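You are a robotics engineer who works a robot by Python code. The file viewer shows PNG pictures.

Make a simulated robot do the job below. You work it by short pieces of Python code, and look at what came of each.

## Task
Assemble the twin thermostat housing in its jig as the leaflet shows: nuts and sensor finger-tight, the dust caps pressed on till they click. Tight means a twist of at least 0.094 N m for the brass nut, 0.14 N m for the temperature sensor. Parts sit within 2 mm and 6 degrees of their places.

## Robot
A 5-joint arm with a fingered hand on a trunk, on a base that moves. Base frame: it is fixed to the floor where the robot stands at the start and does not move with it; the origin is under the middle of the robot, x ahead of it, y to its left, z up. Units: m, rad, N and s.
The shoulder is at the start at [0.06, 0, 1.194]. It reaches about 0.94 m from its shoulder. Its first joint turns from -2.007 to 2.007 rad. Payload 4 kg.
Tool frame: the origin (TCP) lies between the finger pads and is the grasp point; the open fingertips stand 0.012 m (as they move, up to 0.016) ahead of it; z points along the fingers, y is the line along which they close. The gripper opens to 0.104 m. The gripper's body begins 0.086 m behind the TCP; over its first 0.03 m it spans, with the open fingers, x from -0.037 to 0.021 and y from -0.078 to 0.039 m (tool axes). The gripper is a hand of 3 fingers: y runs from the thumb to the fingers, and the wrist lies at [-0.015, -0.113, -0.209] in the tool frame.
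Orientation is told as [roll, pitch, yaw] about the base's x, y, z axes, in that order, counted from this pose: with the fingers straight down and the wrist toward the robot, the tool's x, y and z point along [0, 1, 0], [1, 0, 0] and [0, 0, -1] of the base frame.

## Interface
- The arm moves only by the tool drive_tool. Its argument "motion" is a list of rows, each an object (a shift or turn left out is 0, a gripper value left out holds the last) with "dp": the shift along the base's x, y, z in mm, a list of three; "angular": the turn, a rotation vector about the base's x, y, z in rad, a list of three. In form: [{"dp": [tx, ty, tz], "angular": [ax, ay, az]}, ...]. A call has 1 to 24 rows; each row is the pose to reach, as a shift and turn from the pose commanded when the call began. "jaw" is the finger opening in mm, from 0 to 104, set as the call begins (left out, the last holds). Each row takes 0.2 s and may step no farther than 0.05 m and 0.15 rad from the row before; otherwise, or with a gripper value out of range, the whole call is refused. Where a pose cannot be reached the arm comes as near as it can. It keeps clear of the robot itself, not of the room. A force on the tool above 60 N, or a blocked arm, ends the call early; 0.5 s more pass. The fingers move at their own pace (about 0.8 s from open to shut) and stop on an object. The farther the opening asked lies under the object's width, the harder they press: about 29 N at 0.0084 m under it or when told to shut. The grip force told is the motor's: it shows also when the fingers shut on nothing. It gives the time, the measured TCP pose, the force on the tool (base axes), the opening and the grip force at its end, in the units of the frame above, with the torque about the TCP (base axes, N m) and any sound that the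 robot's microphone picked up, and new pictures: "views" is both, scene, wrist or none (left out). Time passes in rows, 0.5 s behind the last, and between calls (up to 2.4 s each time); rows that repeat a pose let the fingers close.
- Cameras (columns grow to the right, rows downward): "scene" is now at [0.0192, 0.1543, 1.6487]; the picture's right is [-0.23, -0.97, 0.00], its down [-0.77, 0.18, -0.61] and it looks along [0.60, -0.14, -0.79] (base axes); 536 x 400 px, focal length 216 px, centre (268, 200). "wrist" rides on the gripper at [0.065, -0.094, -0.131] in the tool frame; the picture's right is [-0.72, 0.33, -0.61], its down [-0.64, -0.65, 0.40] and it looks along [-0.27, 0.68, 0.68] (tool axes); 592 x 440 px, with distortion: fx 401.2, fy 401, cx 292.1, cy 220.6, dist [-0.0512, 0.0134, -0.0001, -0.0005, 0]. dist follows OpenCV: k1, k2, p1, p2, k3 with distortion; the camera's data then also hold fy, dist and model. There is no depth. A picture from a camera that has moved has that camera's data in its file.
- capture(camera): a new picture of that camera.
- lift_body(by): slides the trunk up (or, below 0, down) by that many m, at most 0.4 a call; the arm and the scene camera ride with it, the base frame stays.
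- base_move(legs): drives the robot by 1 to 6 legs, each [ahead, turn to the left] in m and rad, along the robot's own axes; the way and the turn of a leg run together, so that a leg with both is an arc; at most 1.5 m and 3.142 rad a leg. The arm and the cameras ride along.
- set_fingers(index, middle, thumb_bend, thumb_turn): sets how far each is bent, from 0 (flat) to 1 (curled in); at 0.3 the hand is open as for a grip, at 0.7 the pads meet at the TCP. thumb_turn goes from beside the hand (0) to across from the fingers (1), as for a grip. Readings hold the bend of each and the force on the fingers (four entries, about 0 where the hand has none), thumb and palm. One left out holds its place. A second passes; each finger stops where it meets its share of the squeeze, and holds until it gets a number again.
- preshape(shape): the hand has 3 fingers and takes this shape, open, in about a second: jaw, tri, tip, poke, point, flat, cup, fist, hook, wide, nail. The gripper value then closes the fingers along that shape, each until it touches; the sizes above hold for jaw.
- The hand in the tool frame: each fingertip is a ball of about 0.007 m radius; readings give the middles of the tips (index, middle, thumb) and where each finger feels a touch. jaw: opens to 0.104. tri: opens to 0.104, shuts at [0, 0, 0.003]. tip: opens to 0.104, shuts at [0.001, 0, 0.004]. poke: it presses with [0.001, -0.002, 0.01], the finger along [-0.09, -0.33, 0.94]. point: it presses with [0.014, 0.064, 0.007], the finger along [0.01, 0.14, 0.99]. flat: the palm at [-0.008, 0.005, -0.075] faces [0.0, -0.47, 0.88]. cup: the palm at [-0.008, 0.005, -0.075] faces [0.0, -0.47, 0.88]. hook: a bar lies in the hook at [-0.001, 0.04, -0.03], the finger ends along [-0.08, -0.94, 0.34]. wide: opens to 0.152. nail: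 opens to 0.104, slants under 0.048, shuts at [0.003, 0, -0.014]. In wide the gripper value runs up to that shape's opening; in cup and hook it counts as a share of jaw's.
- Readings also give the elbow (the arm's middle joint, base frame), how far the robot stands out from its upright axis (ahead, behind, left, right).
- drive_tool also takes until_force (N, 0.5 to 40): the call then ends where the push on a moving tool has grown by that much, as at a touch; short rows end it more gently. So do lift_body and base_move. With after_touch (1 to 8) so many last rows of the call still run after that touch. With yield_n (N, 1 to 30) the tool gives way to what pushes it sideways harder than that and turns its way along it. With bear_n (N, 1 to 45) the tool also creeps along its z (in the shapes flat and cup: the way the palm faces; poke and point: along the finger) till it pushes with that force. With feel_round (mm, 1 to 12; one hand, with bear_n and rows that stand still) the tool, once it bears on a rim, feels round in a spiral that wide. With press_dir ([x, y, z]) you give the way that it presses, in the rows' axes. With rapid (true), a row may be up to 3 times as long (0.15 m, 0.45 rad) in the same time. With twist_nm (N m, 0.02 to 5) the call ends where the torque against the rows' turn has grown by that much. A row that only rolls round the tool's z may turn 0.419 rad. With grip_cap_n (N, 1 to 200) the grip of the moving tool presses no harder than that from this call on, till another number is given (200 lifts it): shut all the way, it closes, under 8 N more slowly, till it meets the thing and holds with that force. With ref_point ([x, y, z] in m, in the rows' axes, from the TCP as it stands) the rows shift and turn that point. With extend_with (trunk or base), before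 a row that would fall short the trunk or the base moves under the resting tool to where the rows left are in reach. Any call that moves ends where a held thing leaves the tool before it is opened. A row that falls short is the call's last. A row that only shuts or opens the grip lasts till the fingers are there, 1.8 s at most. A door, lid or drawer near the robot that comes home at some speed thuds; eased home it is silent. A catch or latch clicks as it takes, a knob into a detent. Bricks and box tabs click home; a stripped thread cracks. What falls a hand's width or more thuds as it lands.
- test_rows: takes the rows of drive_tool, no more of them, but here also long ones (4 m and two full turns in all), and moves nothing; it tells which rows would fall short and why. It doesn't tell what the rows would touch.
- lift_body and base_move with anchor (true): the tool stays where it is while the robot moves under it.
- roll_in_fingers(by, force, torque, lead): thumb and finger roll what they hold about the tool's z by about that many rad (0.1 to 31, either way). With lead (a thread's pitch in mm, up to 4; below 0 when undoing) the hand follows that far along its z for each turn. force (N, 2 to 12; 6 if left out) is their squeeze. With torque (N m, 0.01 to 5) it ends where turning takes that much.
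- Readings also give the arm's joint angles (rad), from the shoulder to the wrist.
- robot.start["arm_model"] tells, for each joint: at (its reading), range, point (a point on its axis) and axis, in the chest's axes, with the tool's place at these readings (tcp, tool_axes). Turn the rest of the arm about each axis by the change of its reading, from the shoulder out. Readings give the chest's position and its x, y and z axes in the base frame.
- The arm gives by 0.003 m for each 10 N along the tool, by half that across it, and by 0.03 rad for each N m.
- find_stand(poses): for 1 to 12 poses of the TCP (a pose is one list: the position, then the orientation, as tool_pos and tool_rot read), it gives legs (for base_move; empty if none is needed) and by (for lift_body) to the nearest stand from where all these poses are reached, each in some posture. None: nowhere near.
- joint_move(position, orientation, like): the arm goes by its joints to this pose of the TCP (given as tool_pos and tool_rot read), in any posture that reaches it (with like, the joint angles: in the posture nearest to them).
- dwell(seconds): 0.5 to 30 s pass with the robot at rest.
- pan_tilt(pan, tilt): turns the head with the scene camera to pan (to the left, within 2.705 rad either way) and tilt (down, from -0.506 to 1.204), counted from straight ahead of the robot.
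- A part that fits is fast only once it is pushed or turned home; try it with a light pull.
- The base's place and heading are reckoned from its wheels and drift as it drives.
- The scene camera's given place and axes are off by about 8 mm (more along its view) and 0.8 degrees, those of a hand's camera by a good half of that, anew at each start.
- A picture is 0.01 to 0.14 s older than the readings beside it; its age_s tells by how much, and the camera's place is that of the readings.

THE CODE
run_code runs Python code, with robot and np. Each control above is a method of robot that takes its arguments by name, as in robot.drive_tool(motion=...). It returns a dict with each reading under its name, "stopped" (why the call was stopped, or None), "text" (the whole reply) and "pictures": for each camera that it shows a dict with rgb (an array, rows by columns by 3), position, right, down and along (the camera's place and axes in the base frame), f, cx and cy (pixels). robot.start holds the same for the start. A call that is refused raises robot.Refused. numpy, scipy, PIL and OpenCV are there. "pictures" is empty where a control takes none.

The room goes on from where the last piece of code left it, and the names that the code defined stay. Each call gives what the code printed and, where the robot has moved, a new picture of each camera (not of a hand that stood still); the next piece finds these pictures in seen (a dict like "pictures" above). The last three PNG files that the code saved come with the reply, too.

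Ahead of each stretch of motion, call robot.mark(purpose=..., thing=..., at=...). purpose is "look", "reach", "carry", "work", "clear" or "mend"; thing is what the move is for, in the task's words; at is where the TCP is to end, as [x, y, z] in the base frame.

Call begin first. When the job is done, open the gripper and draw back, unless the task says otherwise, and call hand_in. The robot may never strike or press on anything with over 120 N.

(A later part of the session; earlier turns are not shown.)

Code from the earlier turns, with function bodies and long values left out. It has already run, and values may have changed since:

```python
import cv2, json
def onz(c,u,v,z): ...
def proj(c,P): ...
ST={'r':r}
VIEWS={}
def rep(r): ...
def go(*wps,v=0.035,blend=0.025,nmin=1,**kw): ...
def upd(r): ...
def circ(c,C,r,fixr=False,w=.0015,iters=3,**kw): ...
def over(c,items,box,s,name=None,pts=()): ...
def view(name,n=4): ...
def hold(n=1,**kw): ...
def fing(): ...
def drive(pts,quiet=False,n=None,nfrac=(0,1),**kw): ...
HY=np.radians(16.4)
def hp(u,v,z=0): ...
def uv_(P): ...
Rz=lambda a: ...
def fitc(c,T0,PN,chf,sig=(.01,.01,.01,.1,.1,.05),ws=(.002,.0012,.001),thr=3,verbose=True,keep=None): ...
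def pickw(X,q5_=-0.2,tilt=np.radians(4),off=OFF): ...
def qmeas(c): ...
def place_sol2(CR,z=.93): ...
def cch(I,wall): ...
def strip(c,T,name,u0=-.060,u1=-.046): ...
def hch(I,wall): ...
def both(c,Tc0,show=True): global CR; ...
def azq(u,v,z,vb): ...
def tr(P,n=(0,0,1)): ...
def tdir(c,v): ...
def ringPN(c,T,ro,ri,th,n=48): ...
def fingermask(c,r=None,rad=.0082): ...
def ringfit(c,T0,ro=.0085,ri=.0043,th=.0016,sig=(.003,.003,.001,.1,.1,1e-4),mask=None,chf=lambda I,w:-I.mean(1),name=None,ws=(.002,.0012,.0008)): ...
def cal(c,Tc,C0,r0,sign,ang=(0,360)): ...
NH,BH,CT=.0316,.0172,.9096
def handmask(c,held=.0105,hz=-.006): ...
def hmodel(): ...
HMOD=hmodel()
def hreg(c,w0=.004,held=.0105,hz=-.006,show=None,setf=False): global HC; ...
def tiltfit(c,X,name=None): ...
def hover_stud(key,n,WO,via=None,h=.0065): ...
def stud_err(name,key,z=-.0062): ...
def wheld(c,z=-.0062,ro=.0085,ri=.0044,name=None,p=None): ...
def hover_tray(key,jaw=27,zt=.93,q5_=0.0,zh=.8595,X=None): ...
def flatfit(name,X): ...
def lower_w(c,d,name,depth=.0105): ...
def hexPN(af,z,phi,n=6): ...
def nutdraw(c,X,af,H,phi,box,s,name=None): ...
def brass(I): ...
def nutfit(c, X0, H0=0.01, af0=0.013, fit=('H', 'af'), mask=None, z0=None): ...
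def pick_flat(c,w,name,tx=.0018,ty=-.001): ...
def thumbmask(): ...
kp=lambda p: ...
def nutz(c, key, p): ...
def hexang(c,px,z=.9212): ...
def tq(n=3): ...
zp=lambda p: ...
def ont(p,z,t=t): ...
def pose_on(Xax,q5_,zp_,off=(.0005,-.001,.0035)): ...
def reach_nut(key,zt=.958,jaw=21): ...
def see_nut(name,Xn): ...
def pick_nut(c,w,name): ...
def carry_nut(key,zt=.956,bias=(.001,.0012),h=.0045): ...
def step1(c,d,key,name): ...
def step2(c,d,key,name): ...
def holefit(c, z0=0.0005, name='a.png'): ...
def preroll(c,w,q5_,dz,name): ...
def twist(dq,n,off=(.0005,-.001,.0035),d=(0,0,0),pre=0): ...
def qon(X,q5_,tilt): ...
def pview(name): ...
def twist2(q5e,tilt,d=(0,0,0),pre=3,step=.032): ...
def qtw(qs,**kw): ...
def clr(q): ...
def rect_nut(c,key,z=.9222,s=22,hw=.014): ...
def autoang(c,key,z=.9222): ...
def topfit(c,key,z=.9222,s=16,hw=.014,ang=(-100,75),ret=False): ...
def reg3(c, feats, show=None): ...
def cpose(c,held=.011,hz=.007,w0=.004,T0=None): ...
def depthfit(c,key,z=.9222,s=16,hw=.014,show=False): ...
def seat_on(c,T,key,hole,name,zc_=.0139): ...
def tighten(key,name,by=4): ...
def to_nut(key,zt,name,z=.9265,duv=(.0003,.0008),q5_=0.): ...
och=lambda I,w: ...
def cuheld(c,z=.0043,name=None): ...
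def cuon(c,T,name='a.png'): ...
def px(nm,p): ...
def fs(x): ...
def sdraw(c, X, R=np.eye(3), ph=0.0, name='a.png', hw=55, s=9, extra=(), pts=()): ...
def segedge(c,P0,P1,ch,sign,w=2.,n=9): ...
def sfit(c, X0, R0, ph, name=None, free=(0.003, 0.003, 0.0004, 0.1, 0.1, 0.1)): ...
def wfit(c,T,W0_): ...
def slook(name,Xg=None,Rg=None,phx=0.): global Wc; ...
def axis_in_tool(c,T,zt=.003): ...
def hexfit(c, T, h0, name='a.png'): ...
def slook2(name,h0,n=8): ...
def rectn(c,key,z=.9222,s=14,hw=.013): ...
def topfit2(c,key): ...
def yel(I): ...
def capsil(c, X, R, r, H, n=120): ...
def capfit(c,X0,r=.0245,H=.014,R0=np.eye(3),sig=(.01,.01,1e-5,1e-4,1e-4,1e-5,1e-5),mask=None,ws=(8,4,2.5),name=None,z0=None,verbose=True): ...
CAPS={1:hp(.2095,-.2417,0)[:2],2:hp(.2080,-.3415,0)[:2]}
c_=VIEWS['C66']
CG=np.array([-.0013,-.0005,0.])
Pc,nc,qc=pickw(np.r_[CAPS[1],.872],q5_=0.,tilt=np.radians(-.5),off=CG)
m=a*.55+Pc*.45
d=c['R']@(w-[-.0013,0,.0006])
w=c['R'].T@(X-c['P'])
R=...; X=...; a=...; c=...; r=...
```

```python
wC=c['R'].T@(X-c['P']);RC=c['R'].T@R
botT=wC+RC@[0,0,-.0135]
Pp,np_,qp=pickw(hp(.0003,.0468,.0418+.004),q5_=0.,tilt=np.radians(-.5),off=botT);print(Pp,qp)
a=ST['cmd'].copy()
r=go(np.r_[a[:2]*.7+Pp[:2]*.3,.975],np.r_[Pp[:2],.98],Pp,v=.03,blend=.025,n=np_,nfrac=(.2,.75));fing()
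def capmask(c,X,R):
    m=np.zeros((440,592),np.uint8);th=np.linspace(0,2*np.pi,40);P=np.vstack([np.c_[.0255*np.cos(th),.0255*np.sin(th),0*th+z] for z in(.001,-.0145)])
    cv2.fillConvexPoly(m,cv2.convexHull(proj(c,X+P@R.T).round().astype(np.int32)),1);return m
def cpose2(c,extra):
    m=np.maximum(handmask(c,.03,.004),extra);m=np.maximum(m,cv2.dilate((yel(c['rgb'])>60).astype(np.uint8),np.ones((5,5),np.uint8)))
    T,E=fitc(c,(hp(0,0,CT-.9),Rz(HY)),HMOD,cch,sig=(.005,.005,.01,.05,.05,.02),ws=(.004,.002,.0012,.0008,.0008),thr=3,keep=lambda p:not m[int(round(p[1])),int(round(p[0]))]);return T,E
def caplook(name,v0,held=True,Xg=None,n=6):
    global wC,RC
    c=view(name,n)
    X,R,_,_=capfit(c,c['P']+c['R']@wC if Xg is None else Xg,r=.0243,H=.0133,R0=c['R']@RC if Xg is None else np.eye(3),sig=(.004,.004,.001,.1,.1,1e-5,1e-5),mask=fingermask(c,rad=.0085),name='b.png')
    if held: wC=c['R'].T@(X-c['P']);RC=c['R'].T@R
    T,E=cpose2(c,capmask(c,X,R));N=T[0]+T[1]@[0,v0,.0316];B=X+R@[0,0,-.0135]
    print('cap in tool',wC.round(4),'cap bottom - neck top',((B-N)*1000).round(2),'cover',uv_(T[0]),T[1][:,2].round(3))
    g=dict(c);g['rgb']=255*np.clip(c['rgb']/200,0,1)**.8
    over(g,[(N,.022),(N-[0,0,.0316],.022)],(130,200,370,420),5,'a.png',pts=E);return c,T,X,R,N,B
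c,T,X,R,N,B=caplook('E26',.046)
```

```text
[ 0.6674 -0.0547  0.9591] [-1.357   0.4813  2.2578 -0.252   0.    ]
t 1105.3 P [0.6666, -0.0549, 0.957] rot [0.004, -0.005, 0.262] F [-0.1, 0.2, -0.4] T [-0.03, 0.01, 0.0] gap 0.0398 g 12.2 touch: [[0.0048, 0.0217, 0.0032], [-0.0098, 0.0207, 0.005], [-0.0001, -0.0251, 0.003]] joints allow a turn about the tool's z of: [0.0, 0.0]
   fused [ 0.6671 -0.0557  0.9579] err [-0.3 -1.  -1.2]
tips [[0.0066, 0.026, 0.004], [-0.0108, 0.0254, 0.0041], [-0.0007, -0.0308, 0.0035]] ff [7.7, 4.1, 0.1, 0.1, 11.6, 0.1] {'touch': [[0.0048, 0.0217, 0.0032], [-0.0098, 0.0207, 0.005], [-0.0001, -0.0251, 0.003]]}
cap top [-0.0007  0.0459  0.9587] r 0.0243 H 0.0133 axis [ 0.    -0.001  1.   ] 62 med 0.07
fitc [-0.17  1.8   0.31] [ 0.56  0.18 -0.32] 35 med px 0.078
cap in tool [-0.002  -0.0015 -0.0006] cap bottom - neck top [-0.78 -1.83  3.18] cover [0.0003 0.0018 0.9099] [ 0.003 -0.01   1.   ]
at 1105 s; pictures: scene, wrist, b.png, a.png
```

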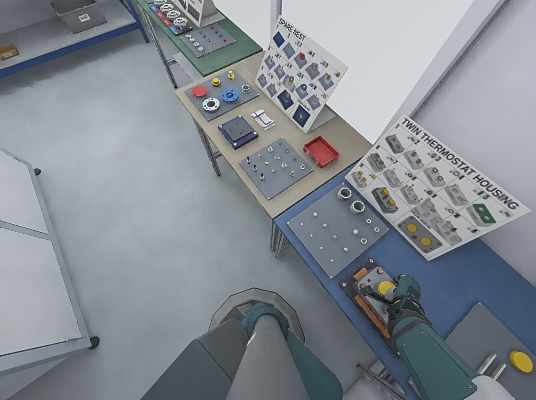

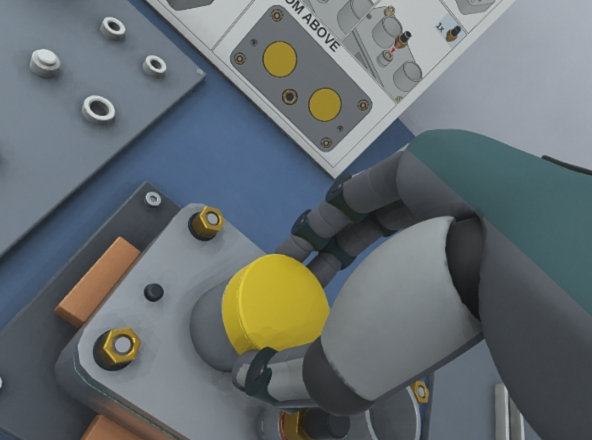

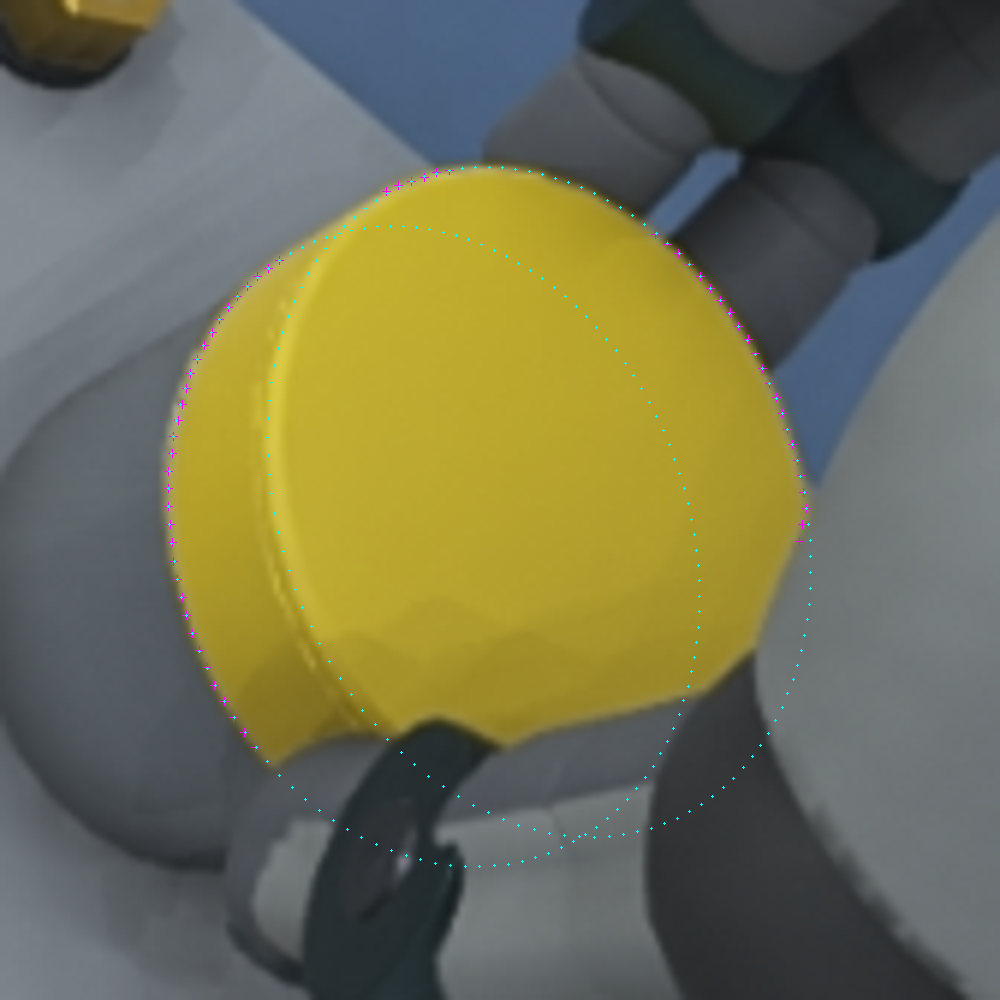

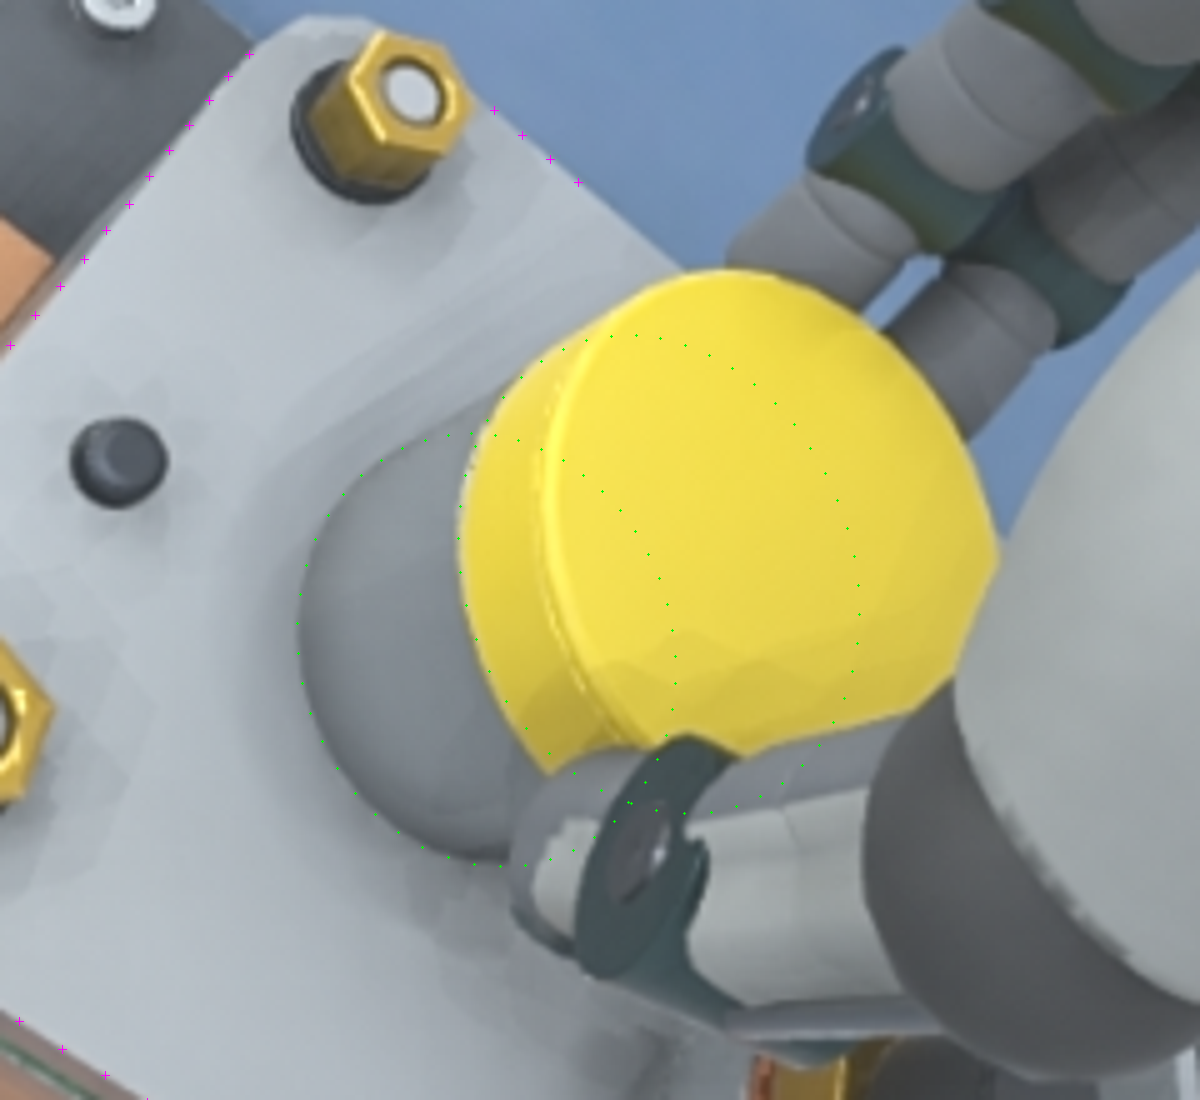

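```python
Cn,rn,m,E=circ(c,N-[0,0,.0316],.022,w=.002,fixr=True,ang=(60,215),sign=1);print('neck base fit',((Cn-N)*1000).round(2),m,len(E))
Nn=np.r_[(Cn[:2]+N[:2])/2,N[2]];d=Nn-B;print(d)
a=ST['cmd']+[d[0],d[1],0]
r=drive([a+[0,0,-.0005],a+[0,0,-.001]],quiet=True);rep(r)
c,T,X,R,N,B=caplook('E27',.046)
Cn,rn,m,E=circ(c,N-[0,0,.0316],.022,w=.002,fixr=True,ang=(60,215),sign=1);print('neck base fit',((Cn-N)*1000).round(2),m,len(E))
```

```text
neck base fit [  0.13   0.13 -31.6 ] 0.05517346897383757 71
[ 0.0008  0.0019 -0.0032]
t 1106.1 P [0.6672, -0.0534, 0.9571] rot [0.0, -0.006, 0.268] F [-0.9, 0.4, -0.1] T [-0.02, -0.03, 0.0] gap 0.0398 g 11.9 touch: [[0.0047, 0.0214, 0.0045], [-0.0099, 0.0212, 0.0038], [0.0003, -0.0256, 0.0028]] joints allow a turn about the tool's z of: [0.0, 0.0]
cap top [0.0012 0.0484 0.958 ] r 0.0243 H 0.0133 axis [-0.004  0.006  1.   ] 62 med 0.06
fitc [-0.36  2.41  1.87] [ 0.31  0.3  -0.34] 34 med px 0.056
cap in tool [-0.0018 -0.0013 -0.0003] cap bottom - neck top [0.49 0.25 1.14] cover [0.0003 0.0024 0.9115] [ 0.005 -0.005  1.   ]
neck base fit [  0.02   0.09 -31.6 ] 0.04389460903238447 72
at 1106 s; pictures: scene, wrist, b.png, a.png
```

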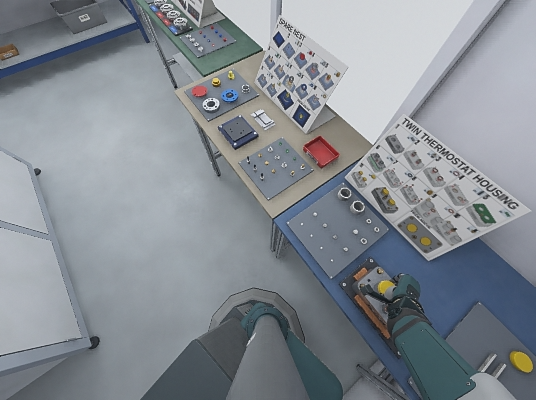

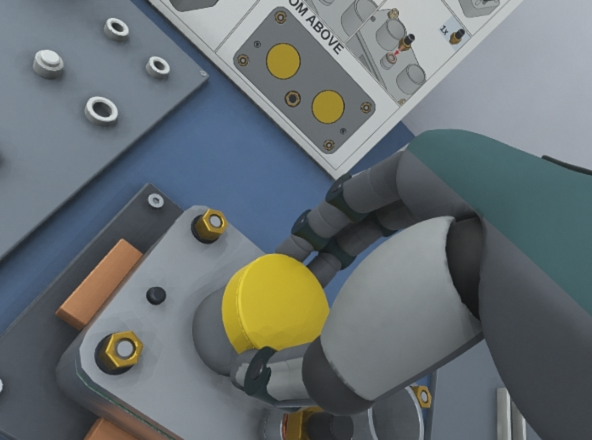

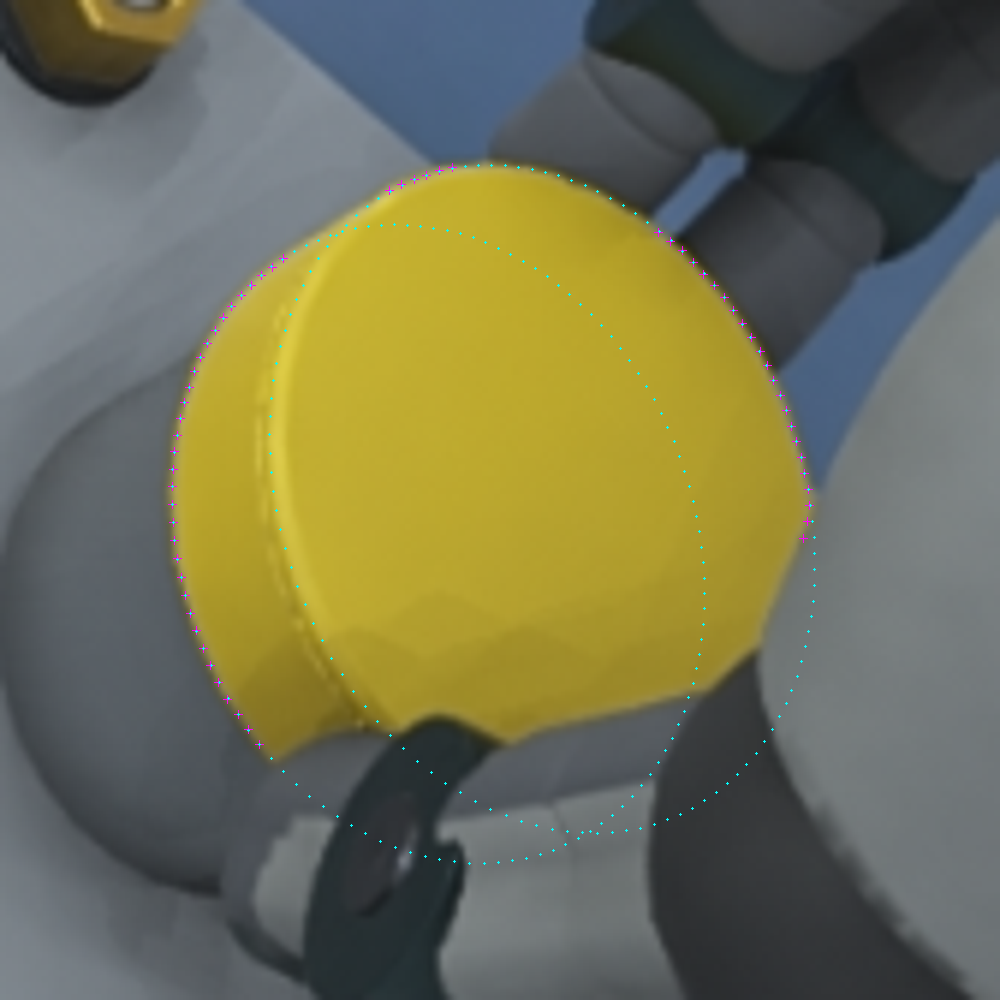

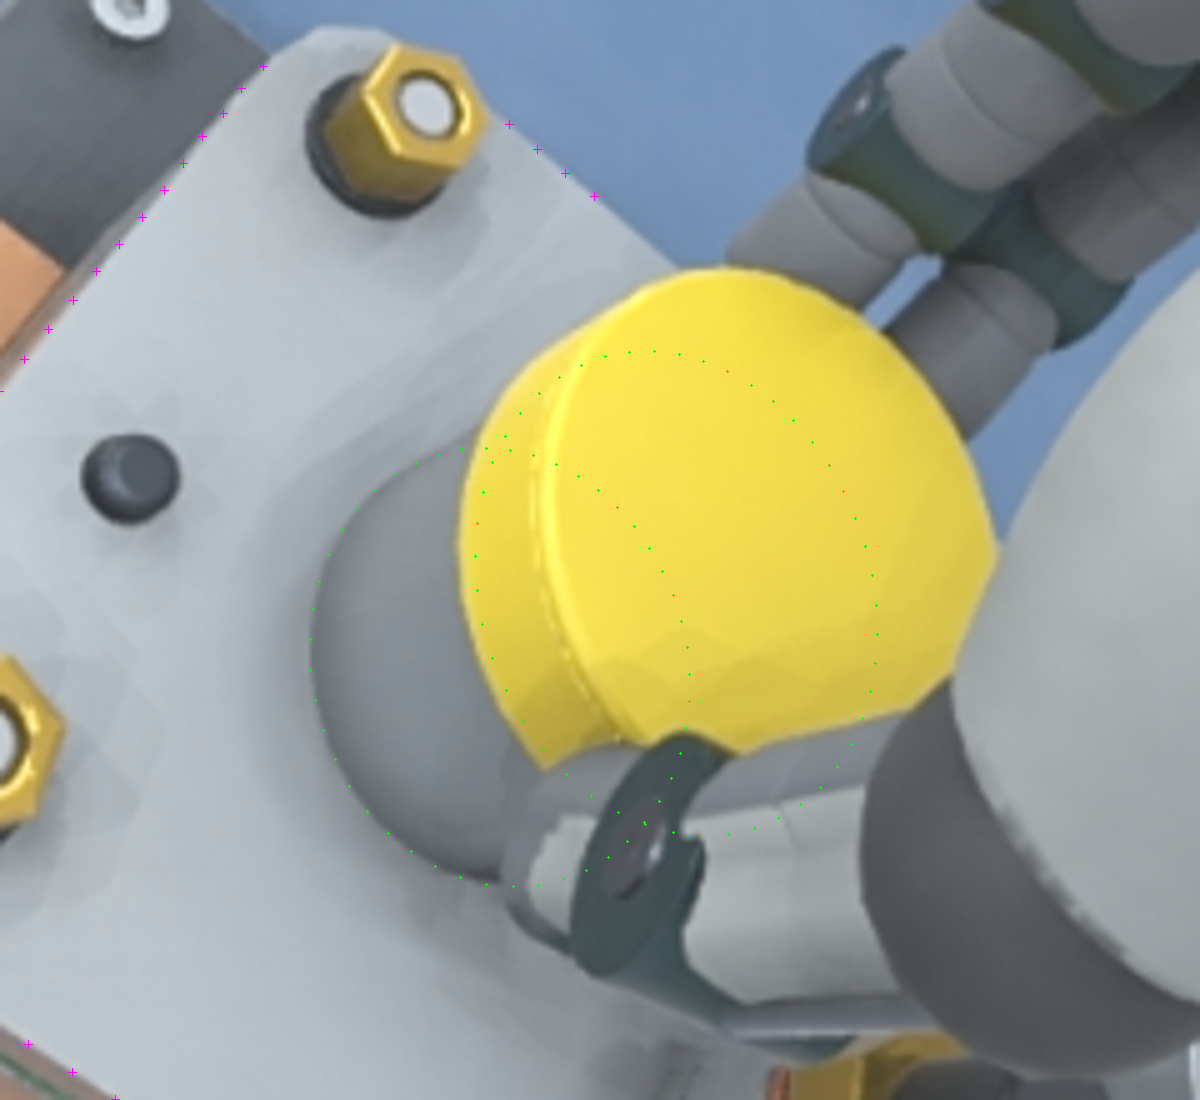

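```python
a=ST['cmd']+[0,-.0002,0]
robot.mark(purpose='work',thing='dust cap',at=(a+[0,0,-.014]).tolist())
r=drive([a+[0,0,-z] for z in np.arange(.0015,.0151,.0015)],until_force=4.);fing()
c,T,X,R,N,B=caplook('E28',.046)
```

```text
t 1108.9 P [0.6677, -0.0536, 0.9437] rot [0.0, -0.007, 0.269] F [0.0, -0.9, 1.4] T [0.05, -0.01, -0.01] gap 0.0398 g 11.5 touch: [[0.0042, 0.0221, 0.0049], [-0.0099, 0.0209, 0.0039], [0.0004, -0.0259, 0.0027]] joints allow a turn about the tool's z of: [0.0, 0.0] stopped in row 10: the force on the tool changed by as much as was asked; the commanded pose now lies on the row's line, as far along as the tool got
   fused [ 0.6679 -0.0533  0.9443] err [0. 0. 0.]
tips [[0.0066, 0.026, 0.004], [-0.0108, 0.0254, 0.0041], [0.0, -0.0301, 0.0022]] ff [7.9, 3.9, 0.0, 0.0, 12.1, 0.0] {'touch': [[0.0042, 0.0221, 0.0049], [-0.0099, 0.0209, 0.0039], [0.0004, -0.0259, 0.0027]]}
cap top [0.0011 0.048  0.9448] r 0.0243 H 0.0133 axis [-0.004  0.001  1.   ] 62 med 0.06
fitc [-0.23  1.98  1.71] [ 0.27  0.62 -0.2 ] 34 med px 0.052
cap in tool [-0.0019 -0.0013 -0.0006] cap bottom - neck top [  0.31   0.37 -11.99] cover [0.0003 0.002  0.9113] [ 0.011 -0.005  1.   ]
at 1109 s; pictures: scene, wrist, b.png, a.png
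```

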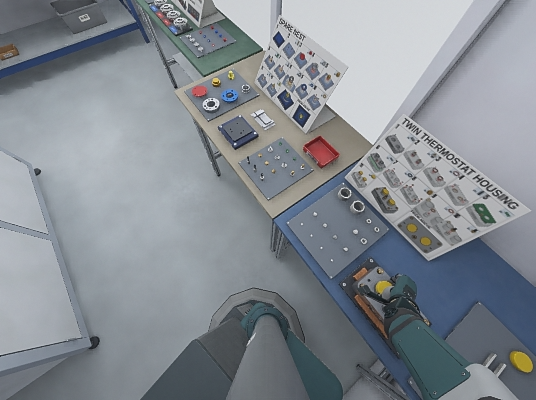

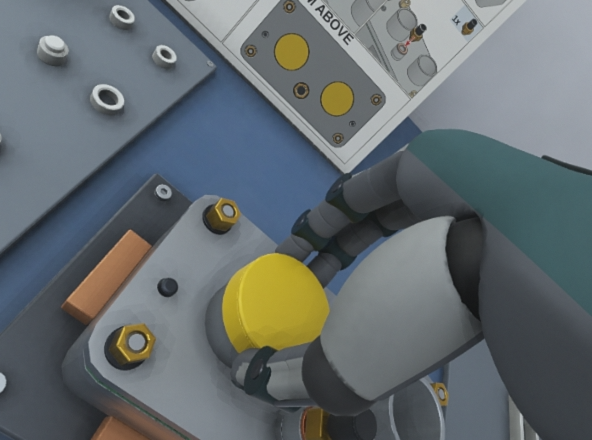

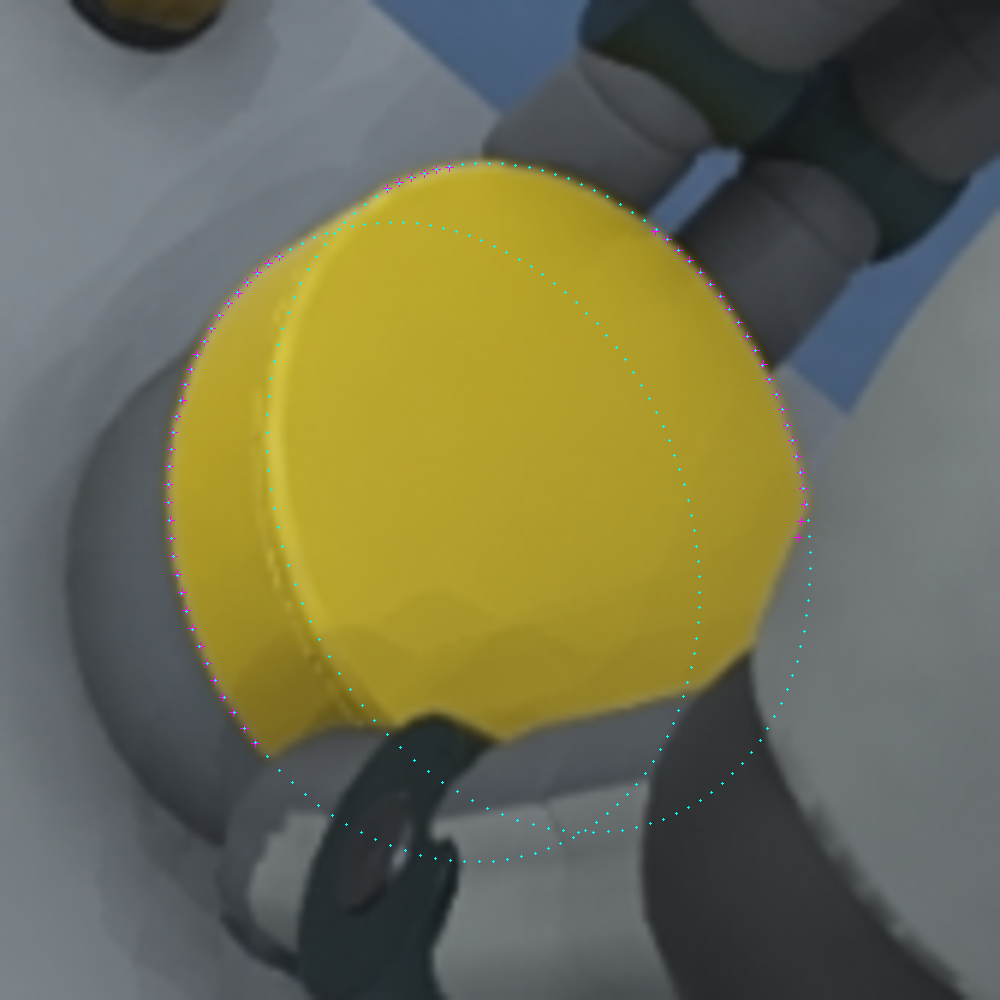

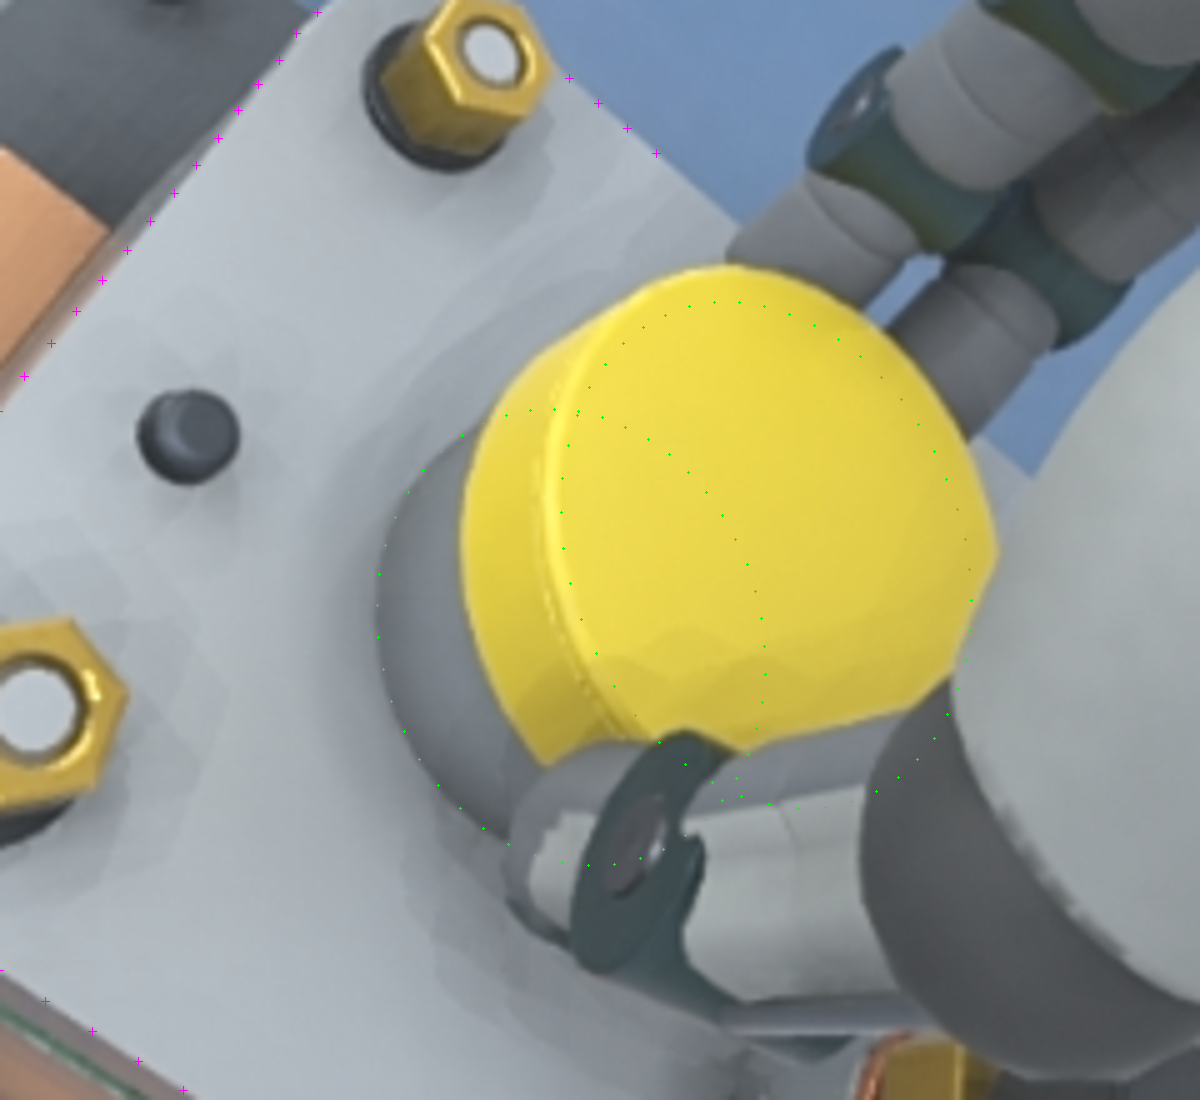

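```python
a=ST['cmd'].copy()
r=drive([a,a]+[a+[0,0,-z] for z in np.arange(.001,.0101,.001)],until_force=20.,grip_cap_n=26);fing();print(r['text'])
c,T,X,R,N,B=caplook('E29',.046)
```

```text
t 1111.7 P [0.6695, -0.0532, 0.9391] rot [0.0, -0.013, 0.269] F [-0.4, -2.0, 17.4] T [0.01, 0.02, -0.01] gap 0.0372 g 25.9 touch: [[0.0045, 0.0214, 0.0043], [-0.0085, 0.0209, 0.0036], [-0.0002, -0.0258, 0.0033]] joints allow a turn about the tool's z of: [0.0, 0.0] heard: snap
   fused [ 0.6692 -0.053   0.9402] err [1.3 0.3 6. ]
tips [[0.005, 0.025, 0.0036], [-0.0103, 0.0256, 0.0031], [-0.0012, -0.03, 0.0034]] ff [17.3, 10.3, 0.0, 0.0, 28.0, 0.0] {'touch': [[0.0045, 0.0214, 0.0043], [-0.0085, 0.0209, 0.0036], [-0.0002, -0.0258, 0.0033]]}
clock: 1111.7
tool_pos: [0.6695, -0.0532, 0.9391]
tool_rot: [0.0, -0.013, 0.269]
contact_force: [-0.4, -2.0, 17.4]
ft_torque: [0.01, 0.02, -0.01]
finger_gap: 0.0372
grasp_force: 25.9
shape: jaw
bend: [0.56, 0.57, 0.55, 1.0]
finger forces: [17.3, 10.3, 0.0, 0.0, 28.0, 0.0]
fingertips: [[0.005, 0.025, 0.0036], [-0.0103, 0.0256, 0.0031], [-0.0012, -0.03, 0.0034]]
touch: [[0.0045, 0.0214, 0.0043], [-0.0085, 0.0209, 0.0036], [-0.0002, -0.0258, 0.0033]]
joint angles: [-1.358, 0.539, 0.0, 2.243, 0.0, -0.297, 0.0]
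elbow: [0.4068, -0.1377, 1.4652]
joints allow a turn about the tool's z of: [0.0, 0.0]
trunk travel left (down, up): [-0.707, 0.283]
robot x, y, heading: [0.1806, -0.1383, -1.088]
stands out: [0.286, 0.286, 0.533, 0.326]
chest position: [0.1796, -0.142, 1.194]
chest axes: [[0.4626, -0.8866, 0.0003], [0.8866, 0.4626, 0.0011], [-0.0011, -0.0003, 1.0]]
head pan, tilt: [2.299, 1.148]
heard: snap
cap top [0.0018 0.0474 0.9425] r 0.0243 H 0.0133 axis [-0.011  0.001  1.   ] 60 med 0.1
fitc [0.31 1.97 0.82] [ 0.16  0.29 -0.25] 35 med px 0.08
cap in tool [-0.0021 -0.0015 -0.0021] cap bottom - neck top [  0.89  -0.08 -13.25] cover [0.0008 0.0018 0.9104] [ 0.005 -0.003  1.   ]
at 1112 s; pictures: scene, wrist, b.png, a.png
```

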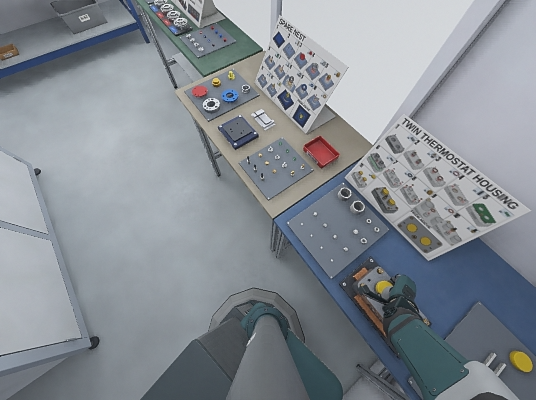

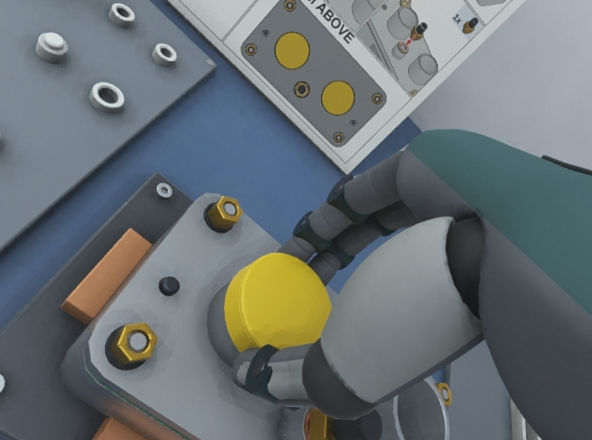

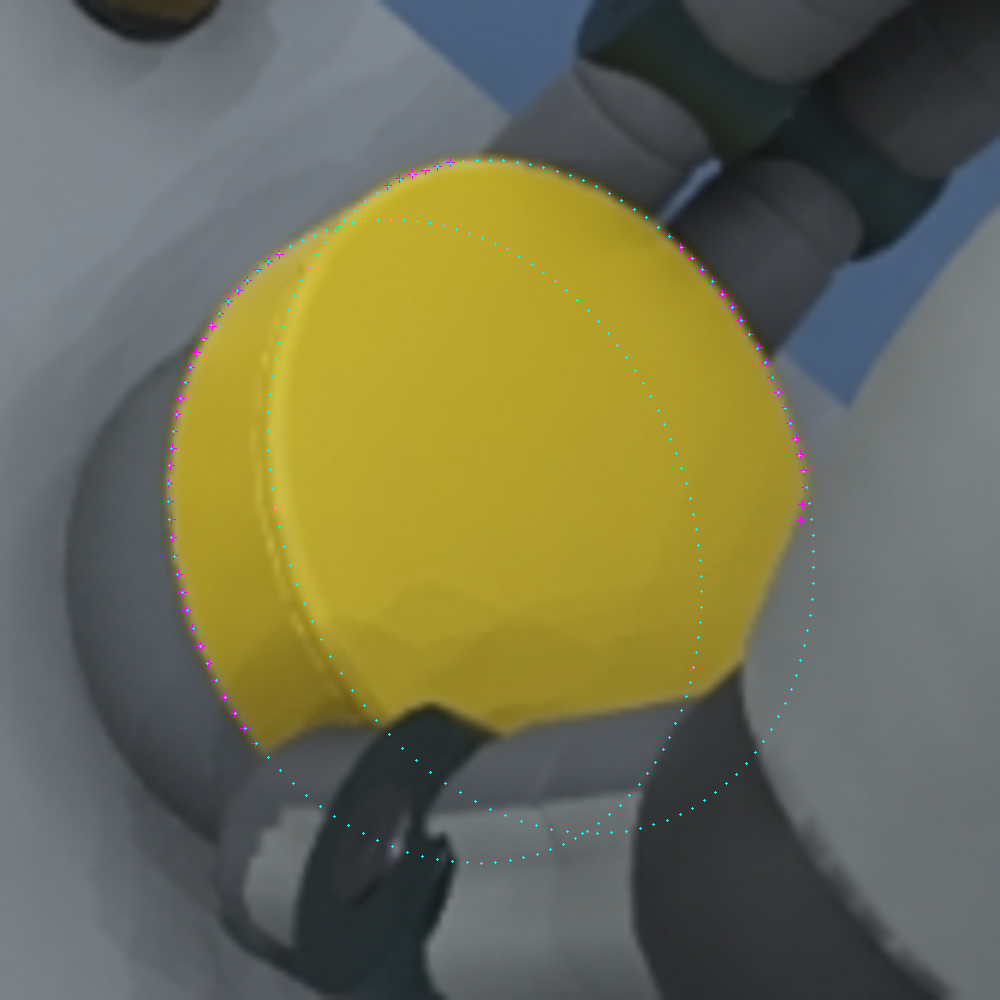

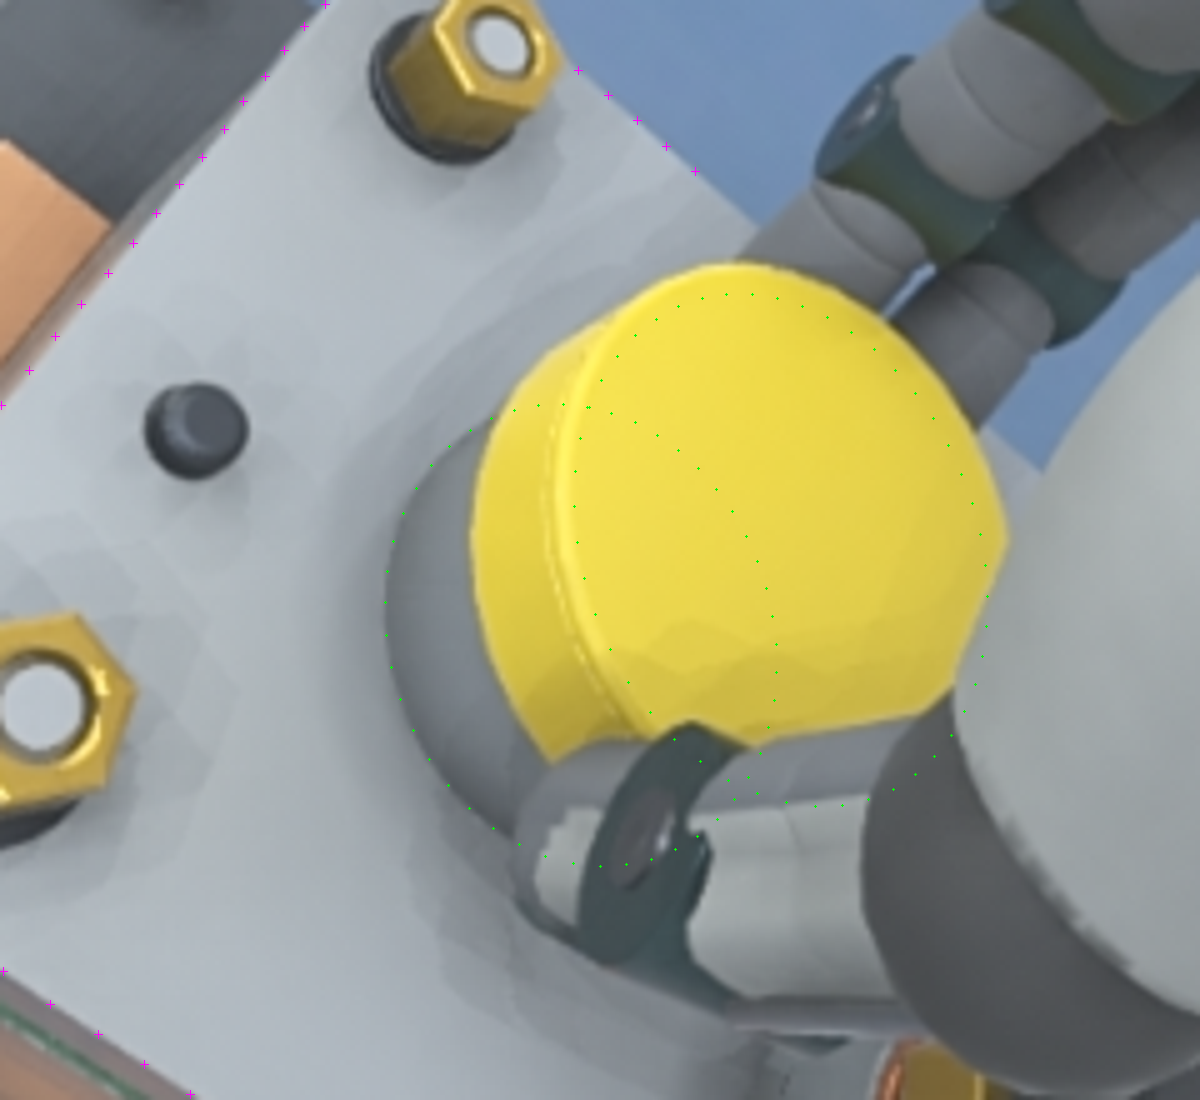

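```python
b=ST['cmd'].copy()
r=drive([b+[0,0,z] for z in(.004,.007,.009,.0102,.0102,.0102)]);fing()
c,T,X,R,N,B=caplook('E30',.046)
```

```text
t 1112.9 P [0.6676, -0.0534, 0.9417] rot [0.0, -0.006, 0.268] F [3.1, -1.5, -2.4] T [0.01, -0.06, 0.0] gap 0.037 g 25.9 mean force: [3.51, -0.05, -1.6] touch: [[0.0042, 0.0221, 0.0039], [-0.0089, 0.0211, 0.0039], [-0.0003, -0.0266, 0.0027]] joints allow a turn about the tool's z of: [0.0, 0.0]
   fused [ 0.6683 -0.0536  0.9421] err [ 0.4 -0.3 -2.4]
tips [[0.0055, 0.026, 0.0047], [-0.011, 0.0255, 0.0037], [-0.0012, -0.03, 0.0034]] ff [18.2, 10.5, 0.1, 0.0, 24.7, 0.1] {'touch': [[0.0042, 0.0221, 0.0039], [-0.0089, 0.0211, 0.0039], [-0.0003, -0.0266, 0.0027]]}
cap top [0.001  0.0477 0.9433] r 0.0243 H 0.0133 axis [-0.001 -0.003  1.   ] 62 med 0.07
fitc [-0.13  1.98  0.78] [ 0.18  0.24 -0.24] 35 med px 0.083
cap in tool [-0.0018 -0.0016 -0.0013] cap bottom - neck top [  0.3    0.   -12.41] cover [0.0004 0.0019 0.9104] [ 0.004 -0.003  1.   ]
at 1113 s; pictures: scene, wrist, b.png, a.png
```

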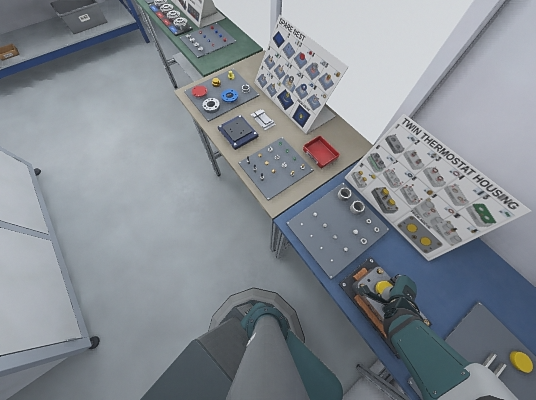

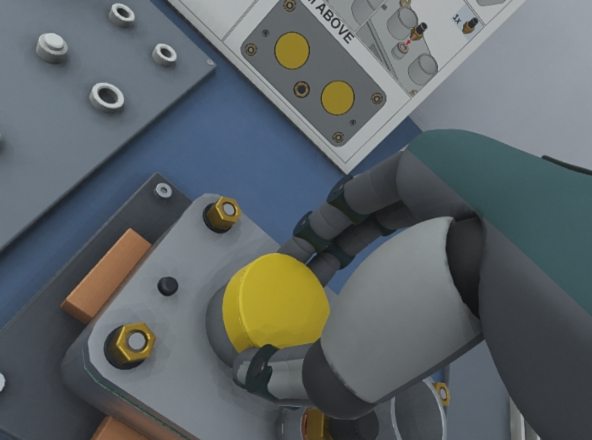

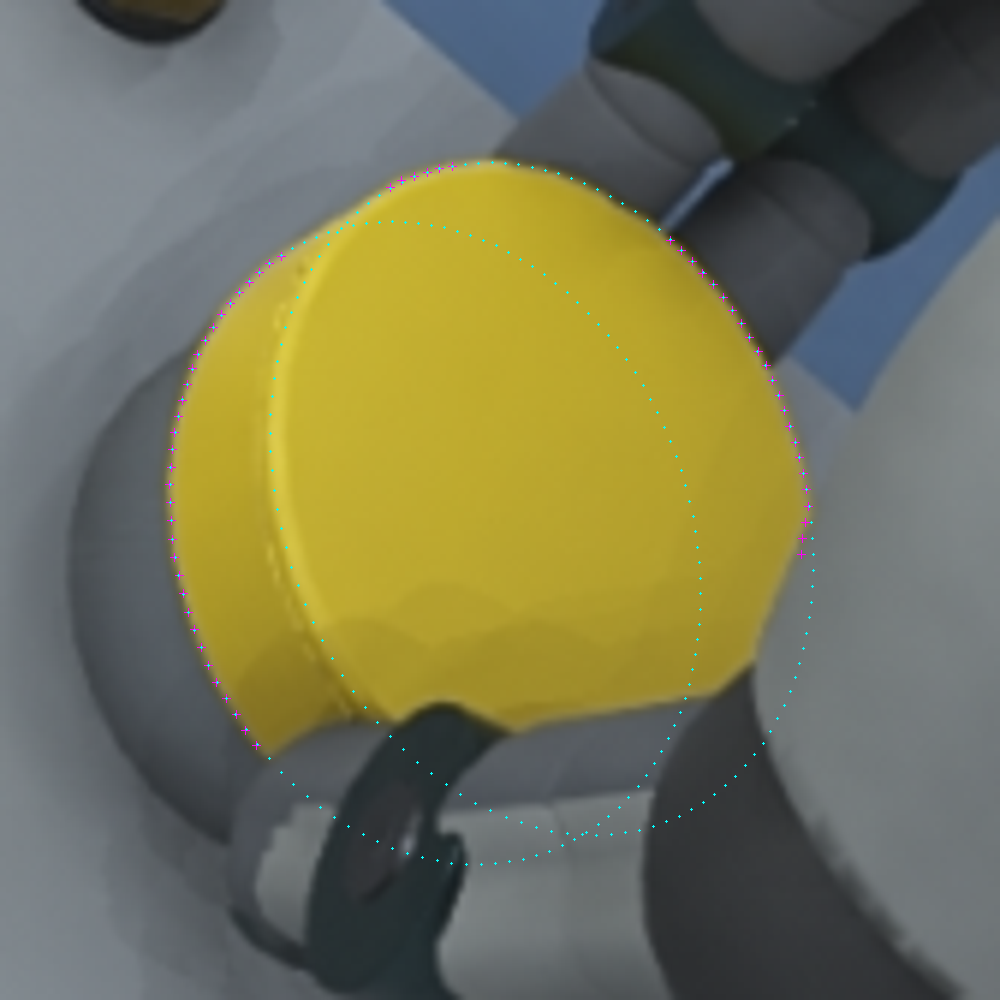

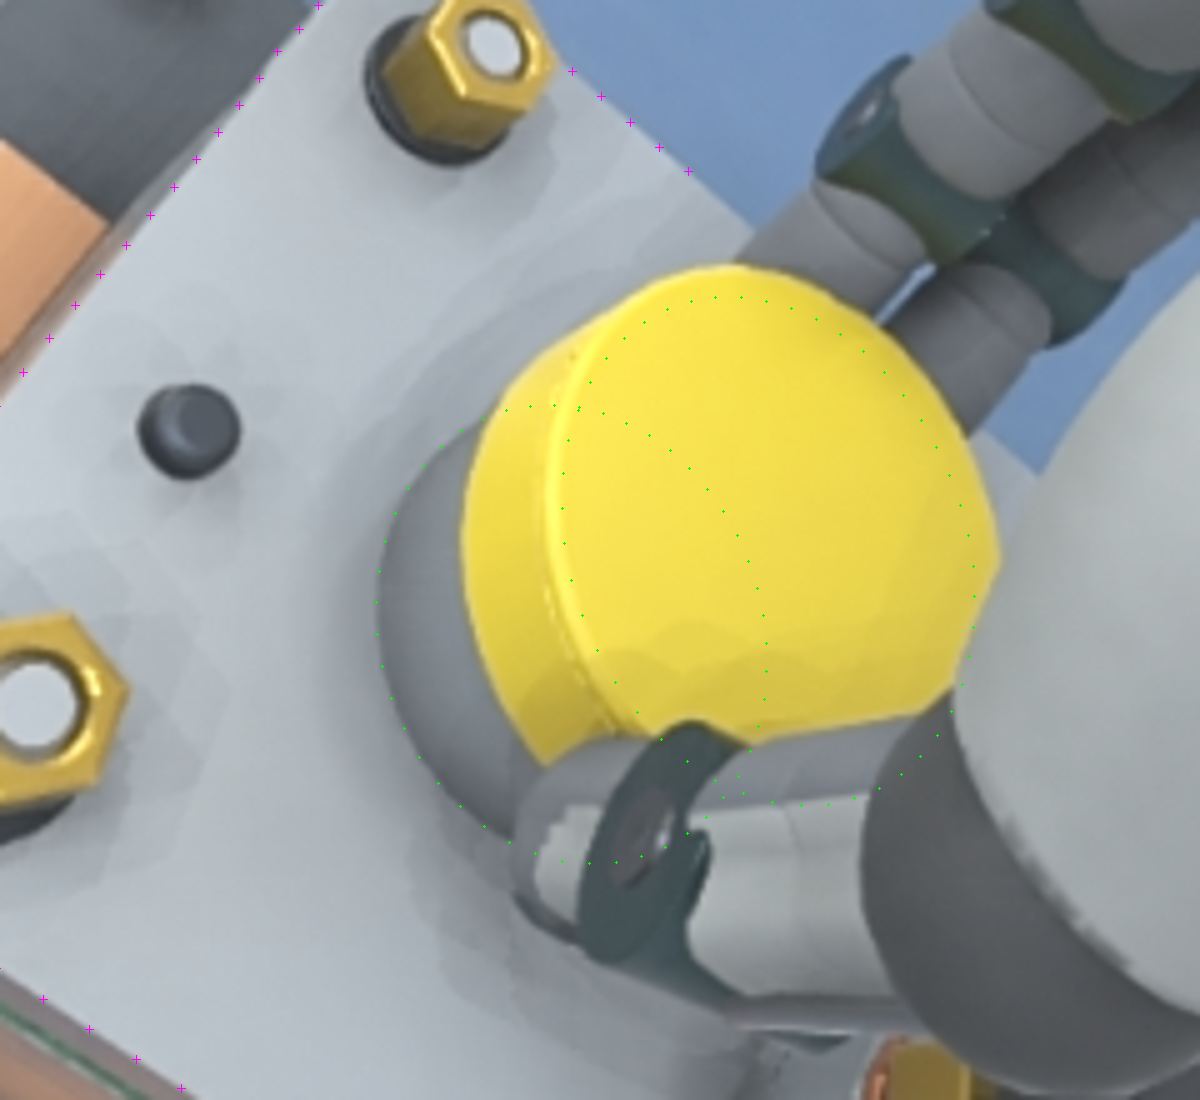

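```python
print([(k,topfit2(c,k)) for k in('FL','BL')])
Pc,nc,qc=pickw(np.r_[CAPS[2],.872],q5_=0.,tilt=np.radians(-.5),off=CG);print(Pc,qc)
robot.mark(purpose='clear',thing='dust cap',at=(ST['cmd']+[0,0,.03]).tolist())
a=ST['cmd'].copy();r=drive([a+[0,0,-.001],a+[0,0,-.001],a+[0,0,.002],a+[0,0,.012]],jaw=60,quiet=True);rep(r);fing()
c=view('E31',6);X,R,_,_=capfit(c,N+[0,0,.0011],r=.0243,H=.0133,sig=(.004,.004,.001,.1,.1,1e-5,1e-5),mask=fingermask(c,rad=.0095),name='b.png')
robot.mark(purpose='reach',thing='dust cap',at=Pc.tolist())
r=go(np.r_[a[:2],.982],np.r_[a[:2]*.6+Pc[:2]*.4,.975],np.r_[Pc[:2],.925],Pc+[0,0,.018],v=.035,blend=.03,n=nc,nfrac=(.1,.7));fing()
c=view('E32');X,R,r_,H_=capfit(c,np.r_[CAPS[2],.8713],r=.0243,H=.0133,mask=fingermask(c),name='a.png');print('in tool',(c['R'].T@(X-c['P'])).round(4))
X_,_,_,_=capfit(c,X,r=.0243,H=.0133,mask=fingermask(c,rad=.011),sig=(.004,.004,.004,1e-4,1e-4,1e-5,1e-5));print('in tool, free depth',(c['R'].T@(X_-c['P'])).round(4))
```

```text
[('FL', (np.float64(29.6), np.float64(6.34), np.float64(0.024))), ('BL', (np.float64(15.2), np.float64(6.26), np.float64(0.12)))]
[ 0.9702 -0.3756  0.872 ] [-0.8386  1.3716  0.7219  0.3932  0.    ]
t 1114.2 P [0.6666, -0.0524, 0.9553] rot [0.0, -0.006, 0.268] F [-0.4, -0.6, 0.1] T [-0.01, -0.02, -0.02] gap 0.0609 g 0.1 joints allow a turn about the tool's z of: [0.0, 0.0]
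tips [[0.006, 0.0372, 0.004], [-0.0113, 0.0382, 0.0046], [-0.0001, -0.0391, 0.0033]] ff [0.0, 0.0, 0.0, 0.0, 0.0, 0.1] {}
cap top [0.0015 0.048  0.9438] r 0.0243 H 0.0133 axis [-0.003 -0.001  1.   ] 95 med 0.06
t 1118.0 P [0.97, -0.3744, 0.8889] rot [0.0, -0.005, -0.253] F [0.0, -0.1, 0.2] T [0.05, 0.05, 0.02] gap 0.0611 g 0.0 joints allow a turn about the tool's z of: [0.0, 0.0]
   fused [ 0.9703 -0.3754  0.8894] err [ 0.2  0.1 -0.6]
tips [[0.006, 0.0372, 0.004], [-0.0112, 0.037, 0.0044], [0.0002, -0.0386, 0.0036]] ff [0.0, 0.0, 0.1, 0.0, 0.1, 0.1] {}
cap top [ 0.2074 -0.34    0.8713] r 0.0243 H 0.0133 axis [-0.  0.  1.] 99 med 0.06
in tool [-0.0003 -0.0019  0.0185]
cap top [ 0.2074 -0.3399  0.8714] r 0.0243 H 0.0133 axis [0. 0. 1.] 96 med 0.06
in tool, free depth [-0.0003 -0.0019  0.0185]
at 1118 s; pictures: scene, wrist, b.png, a.png
```

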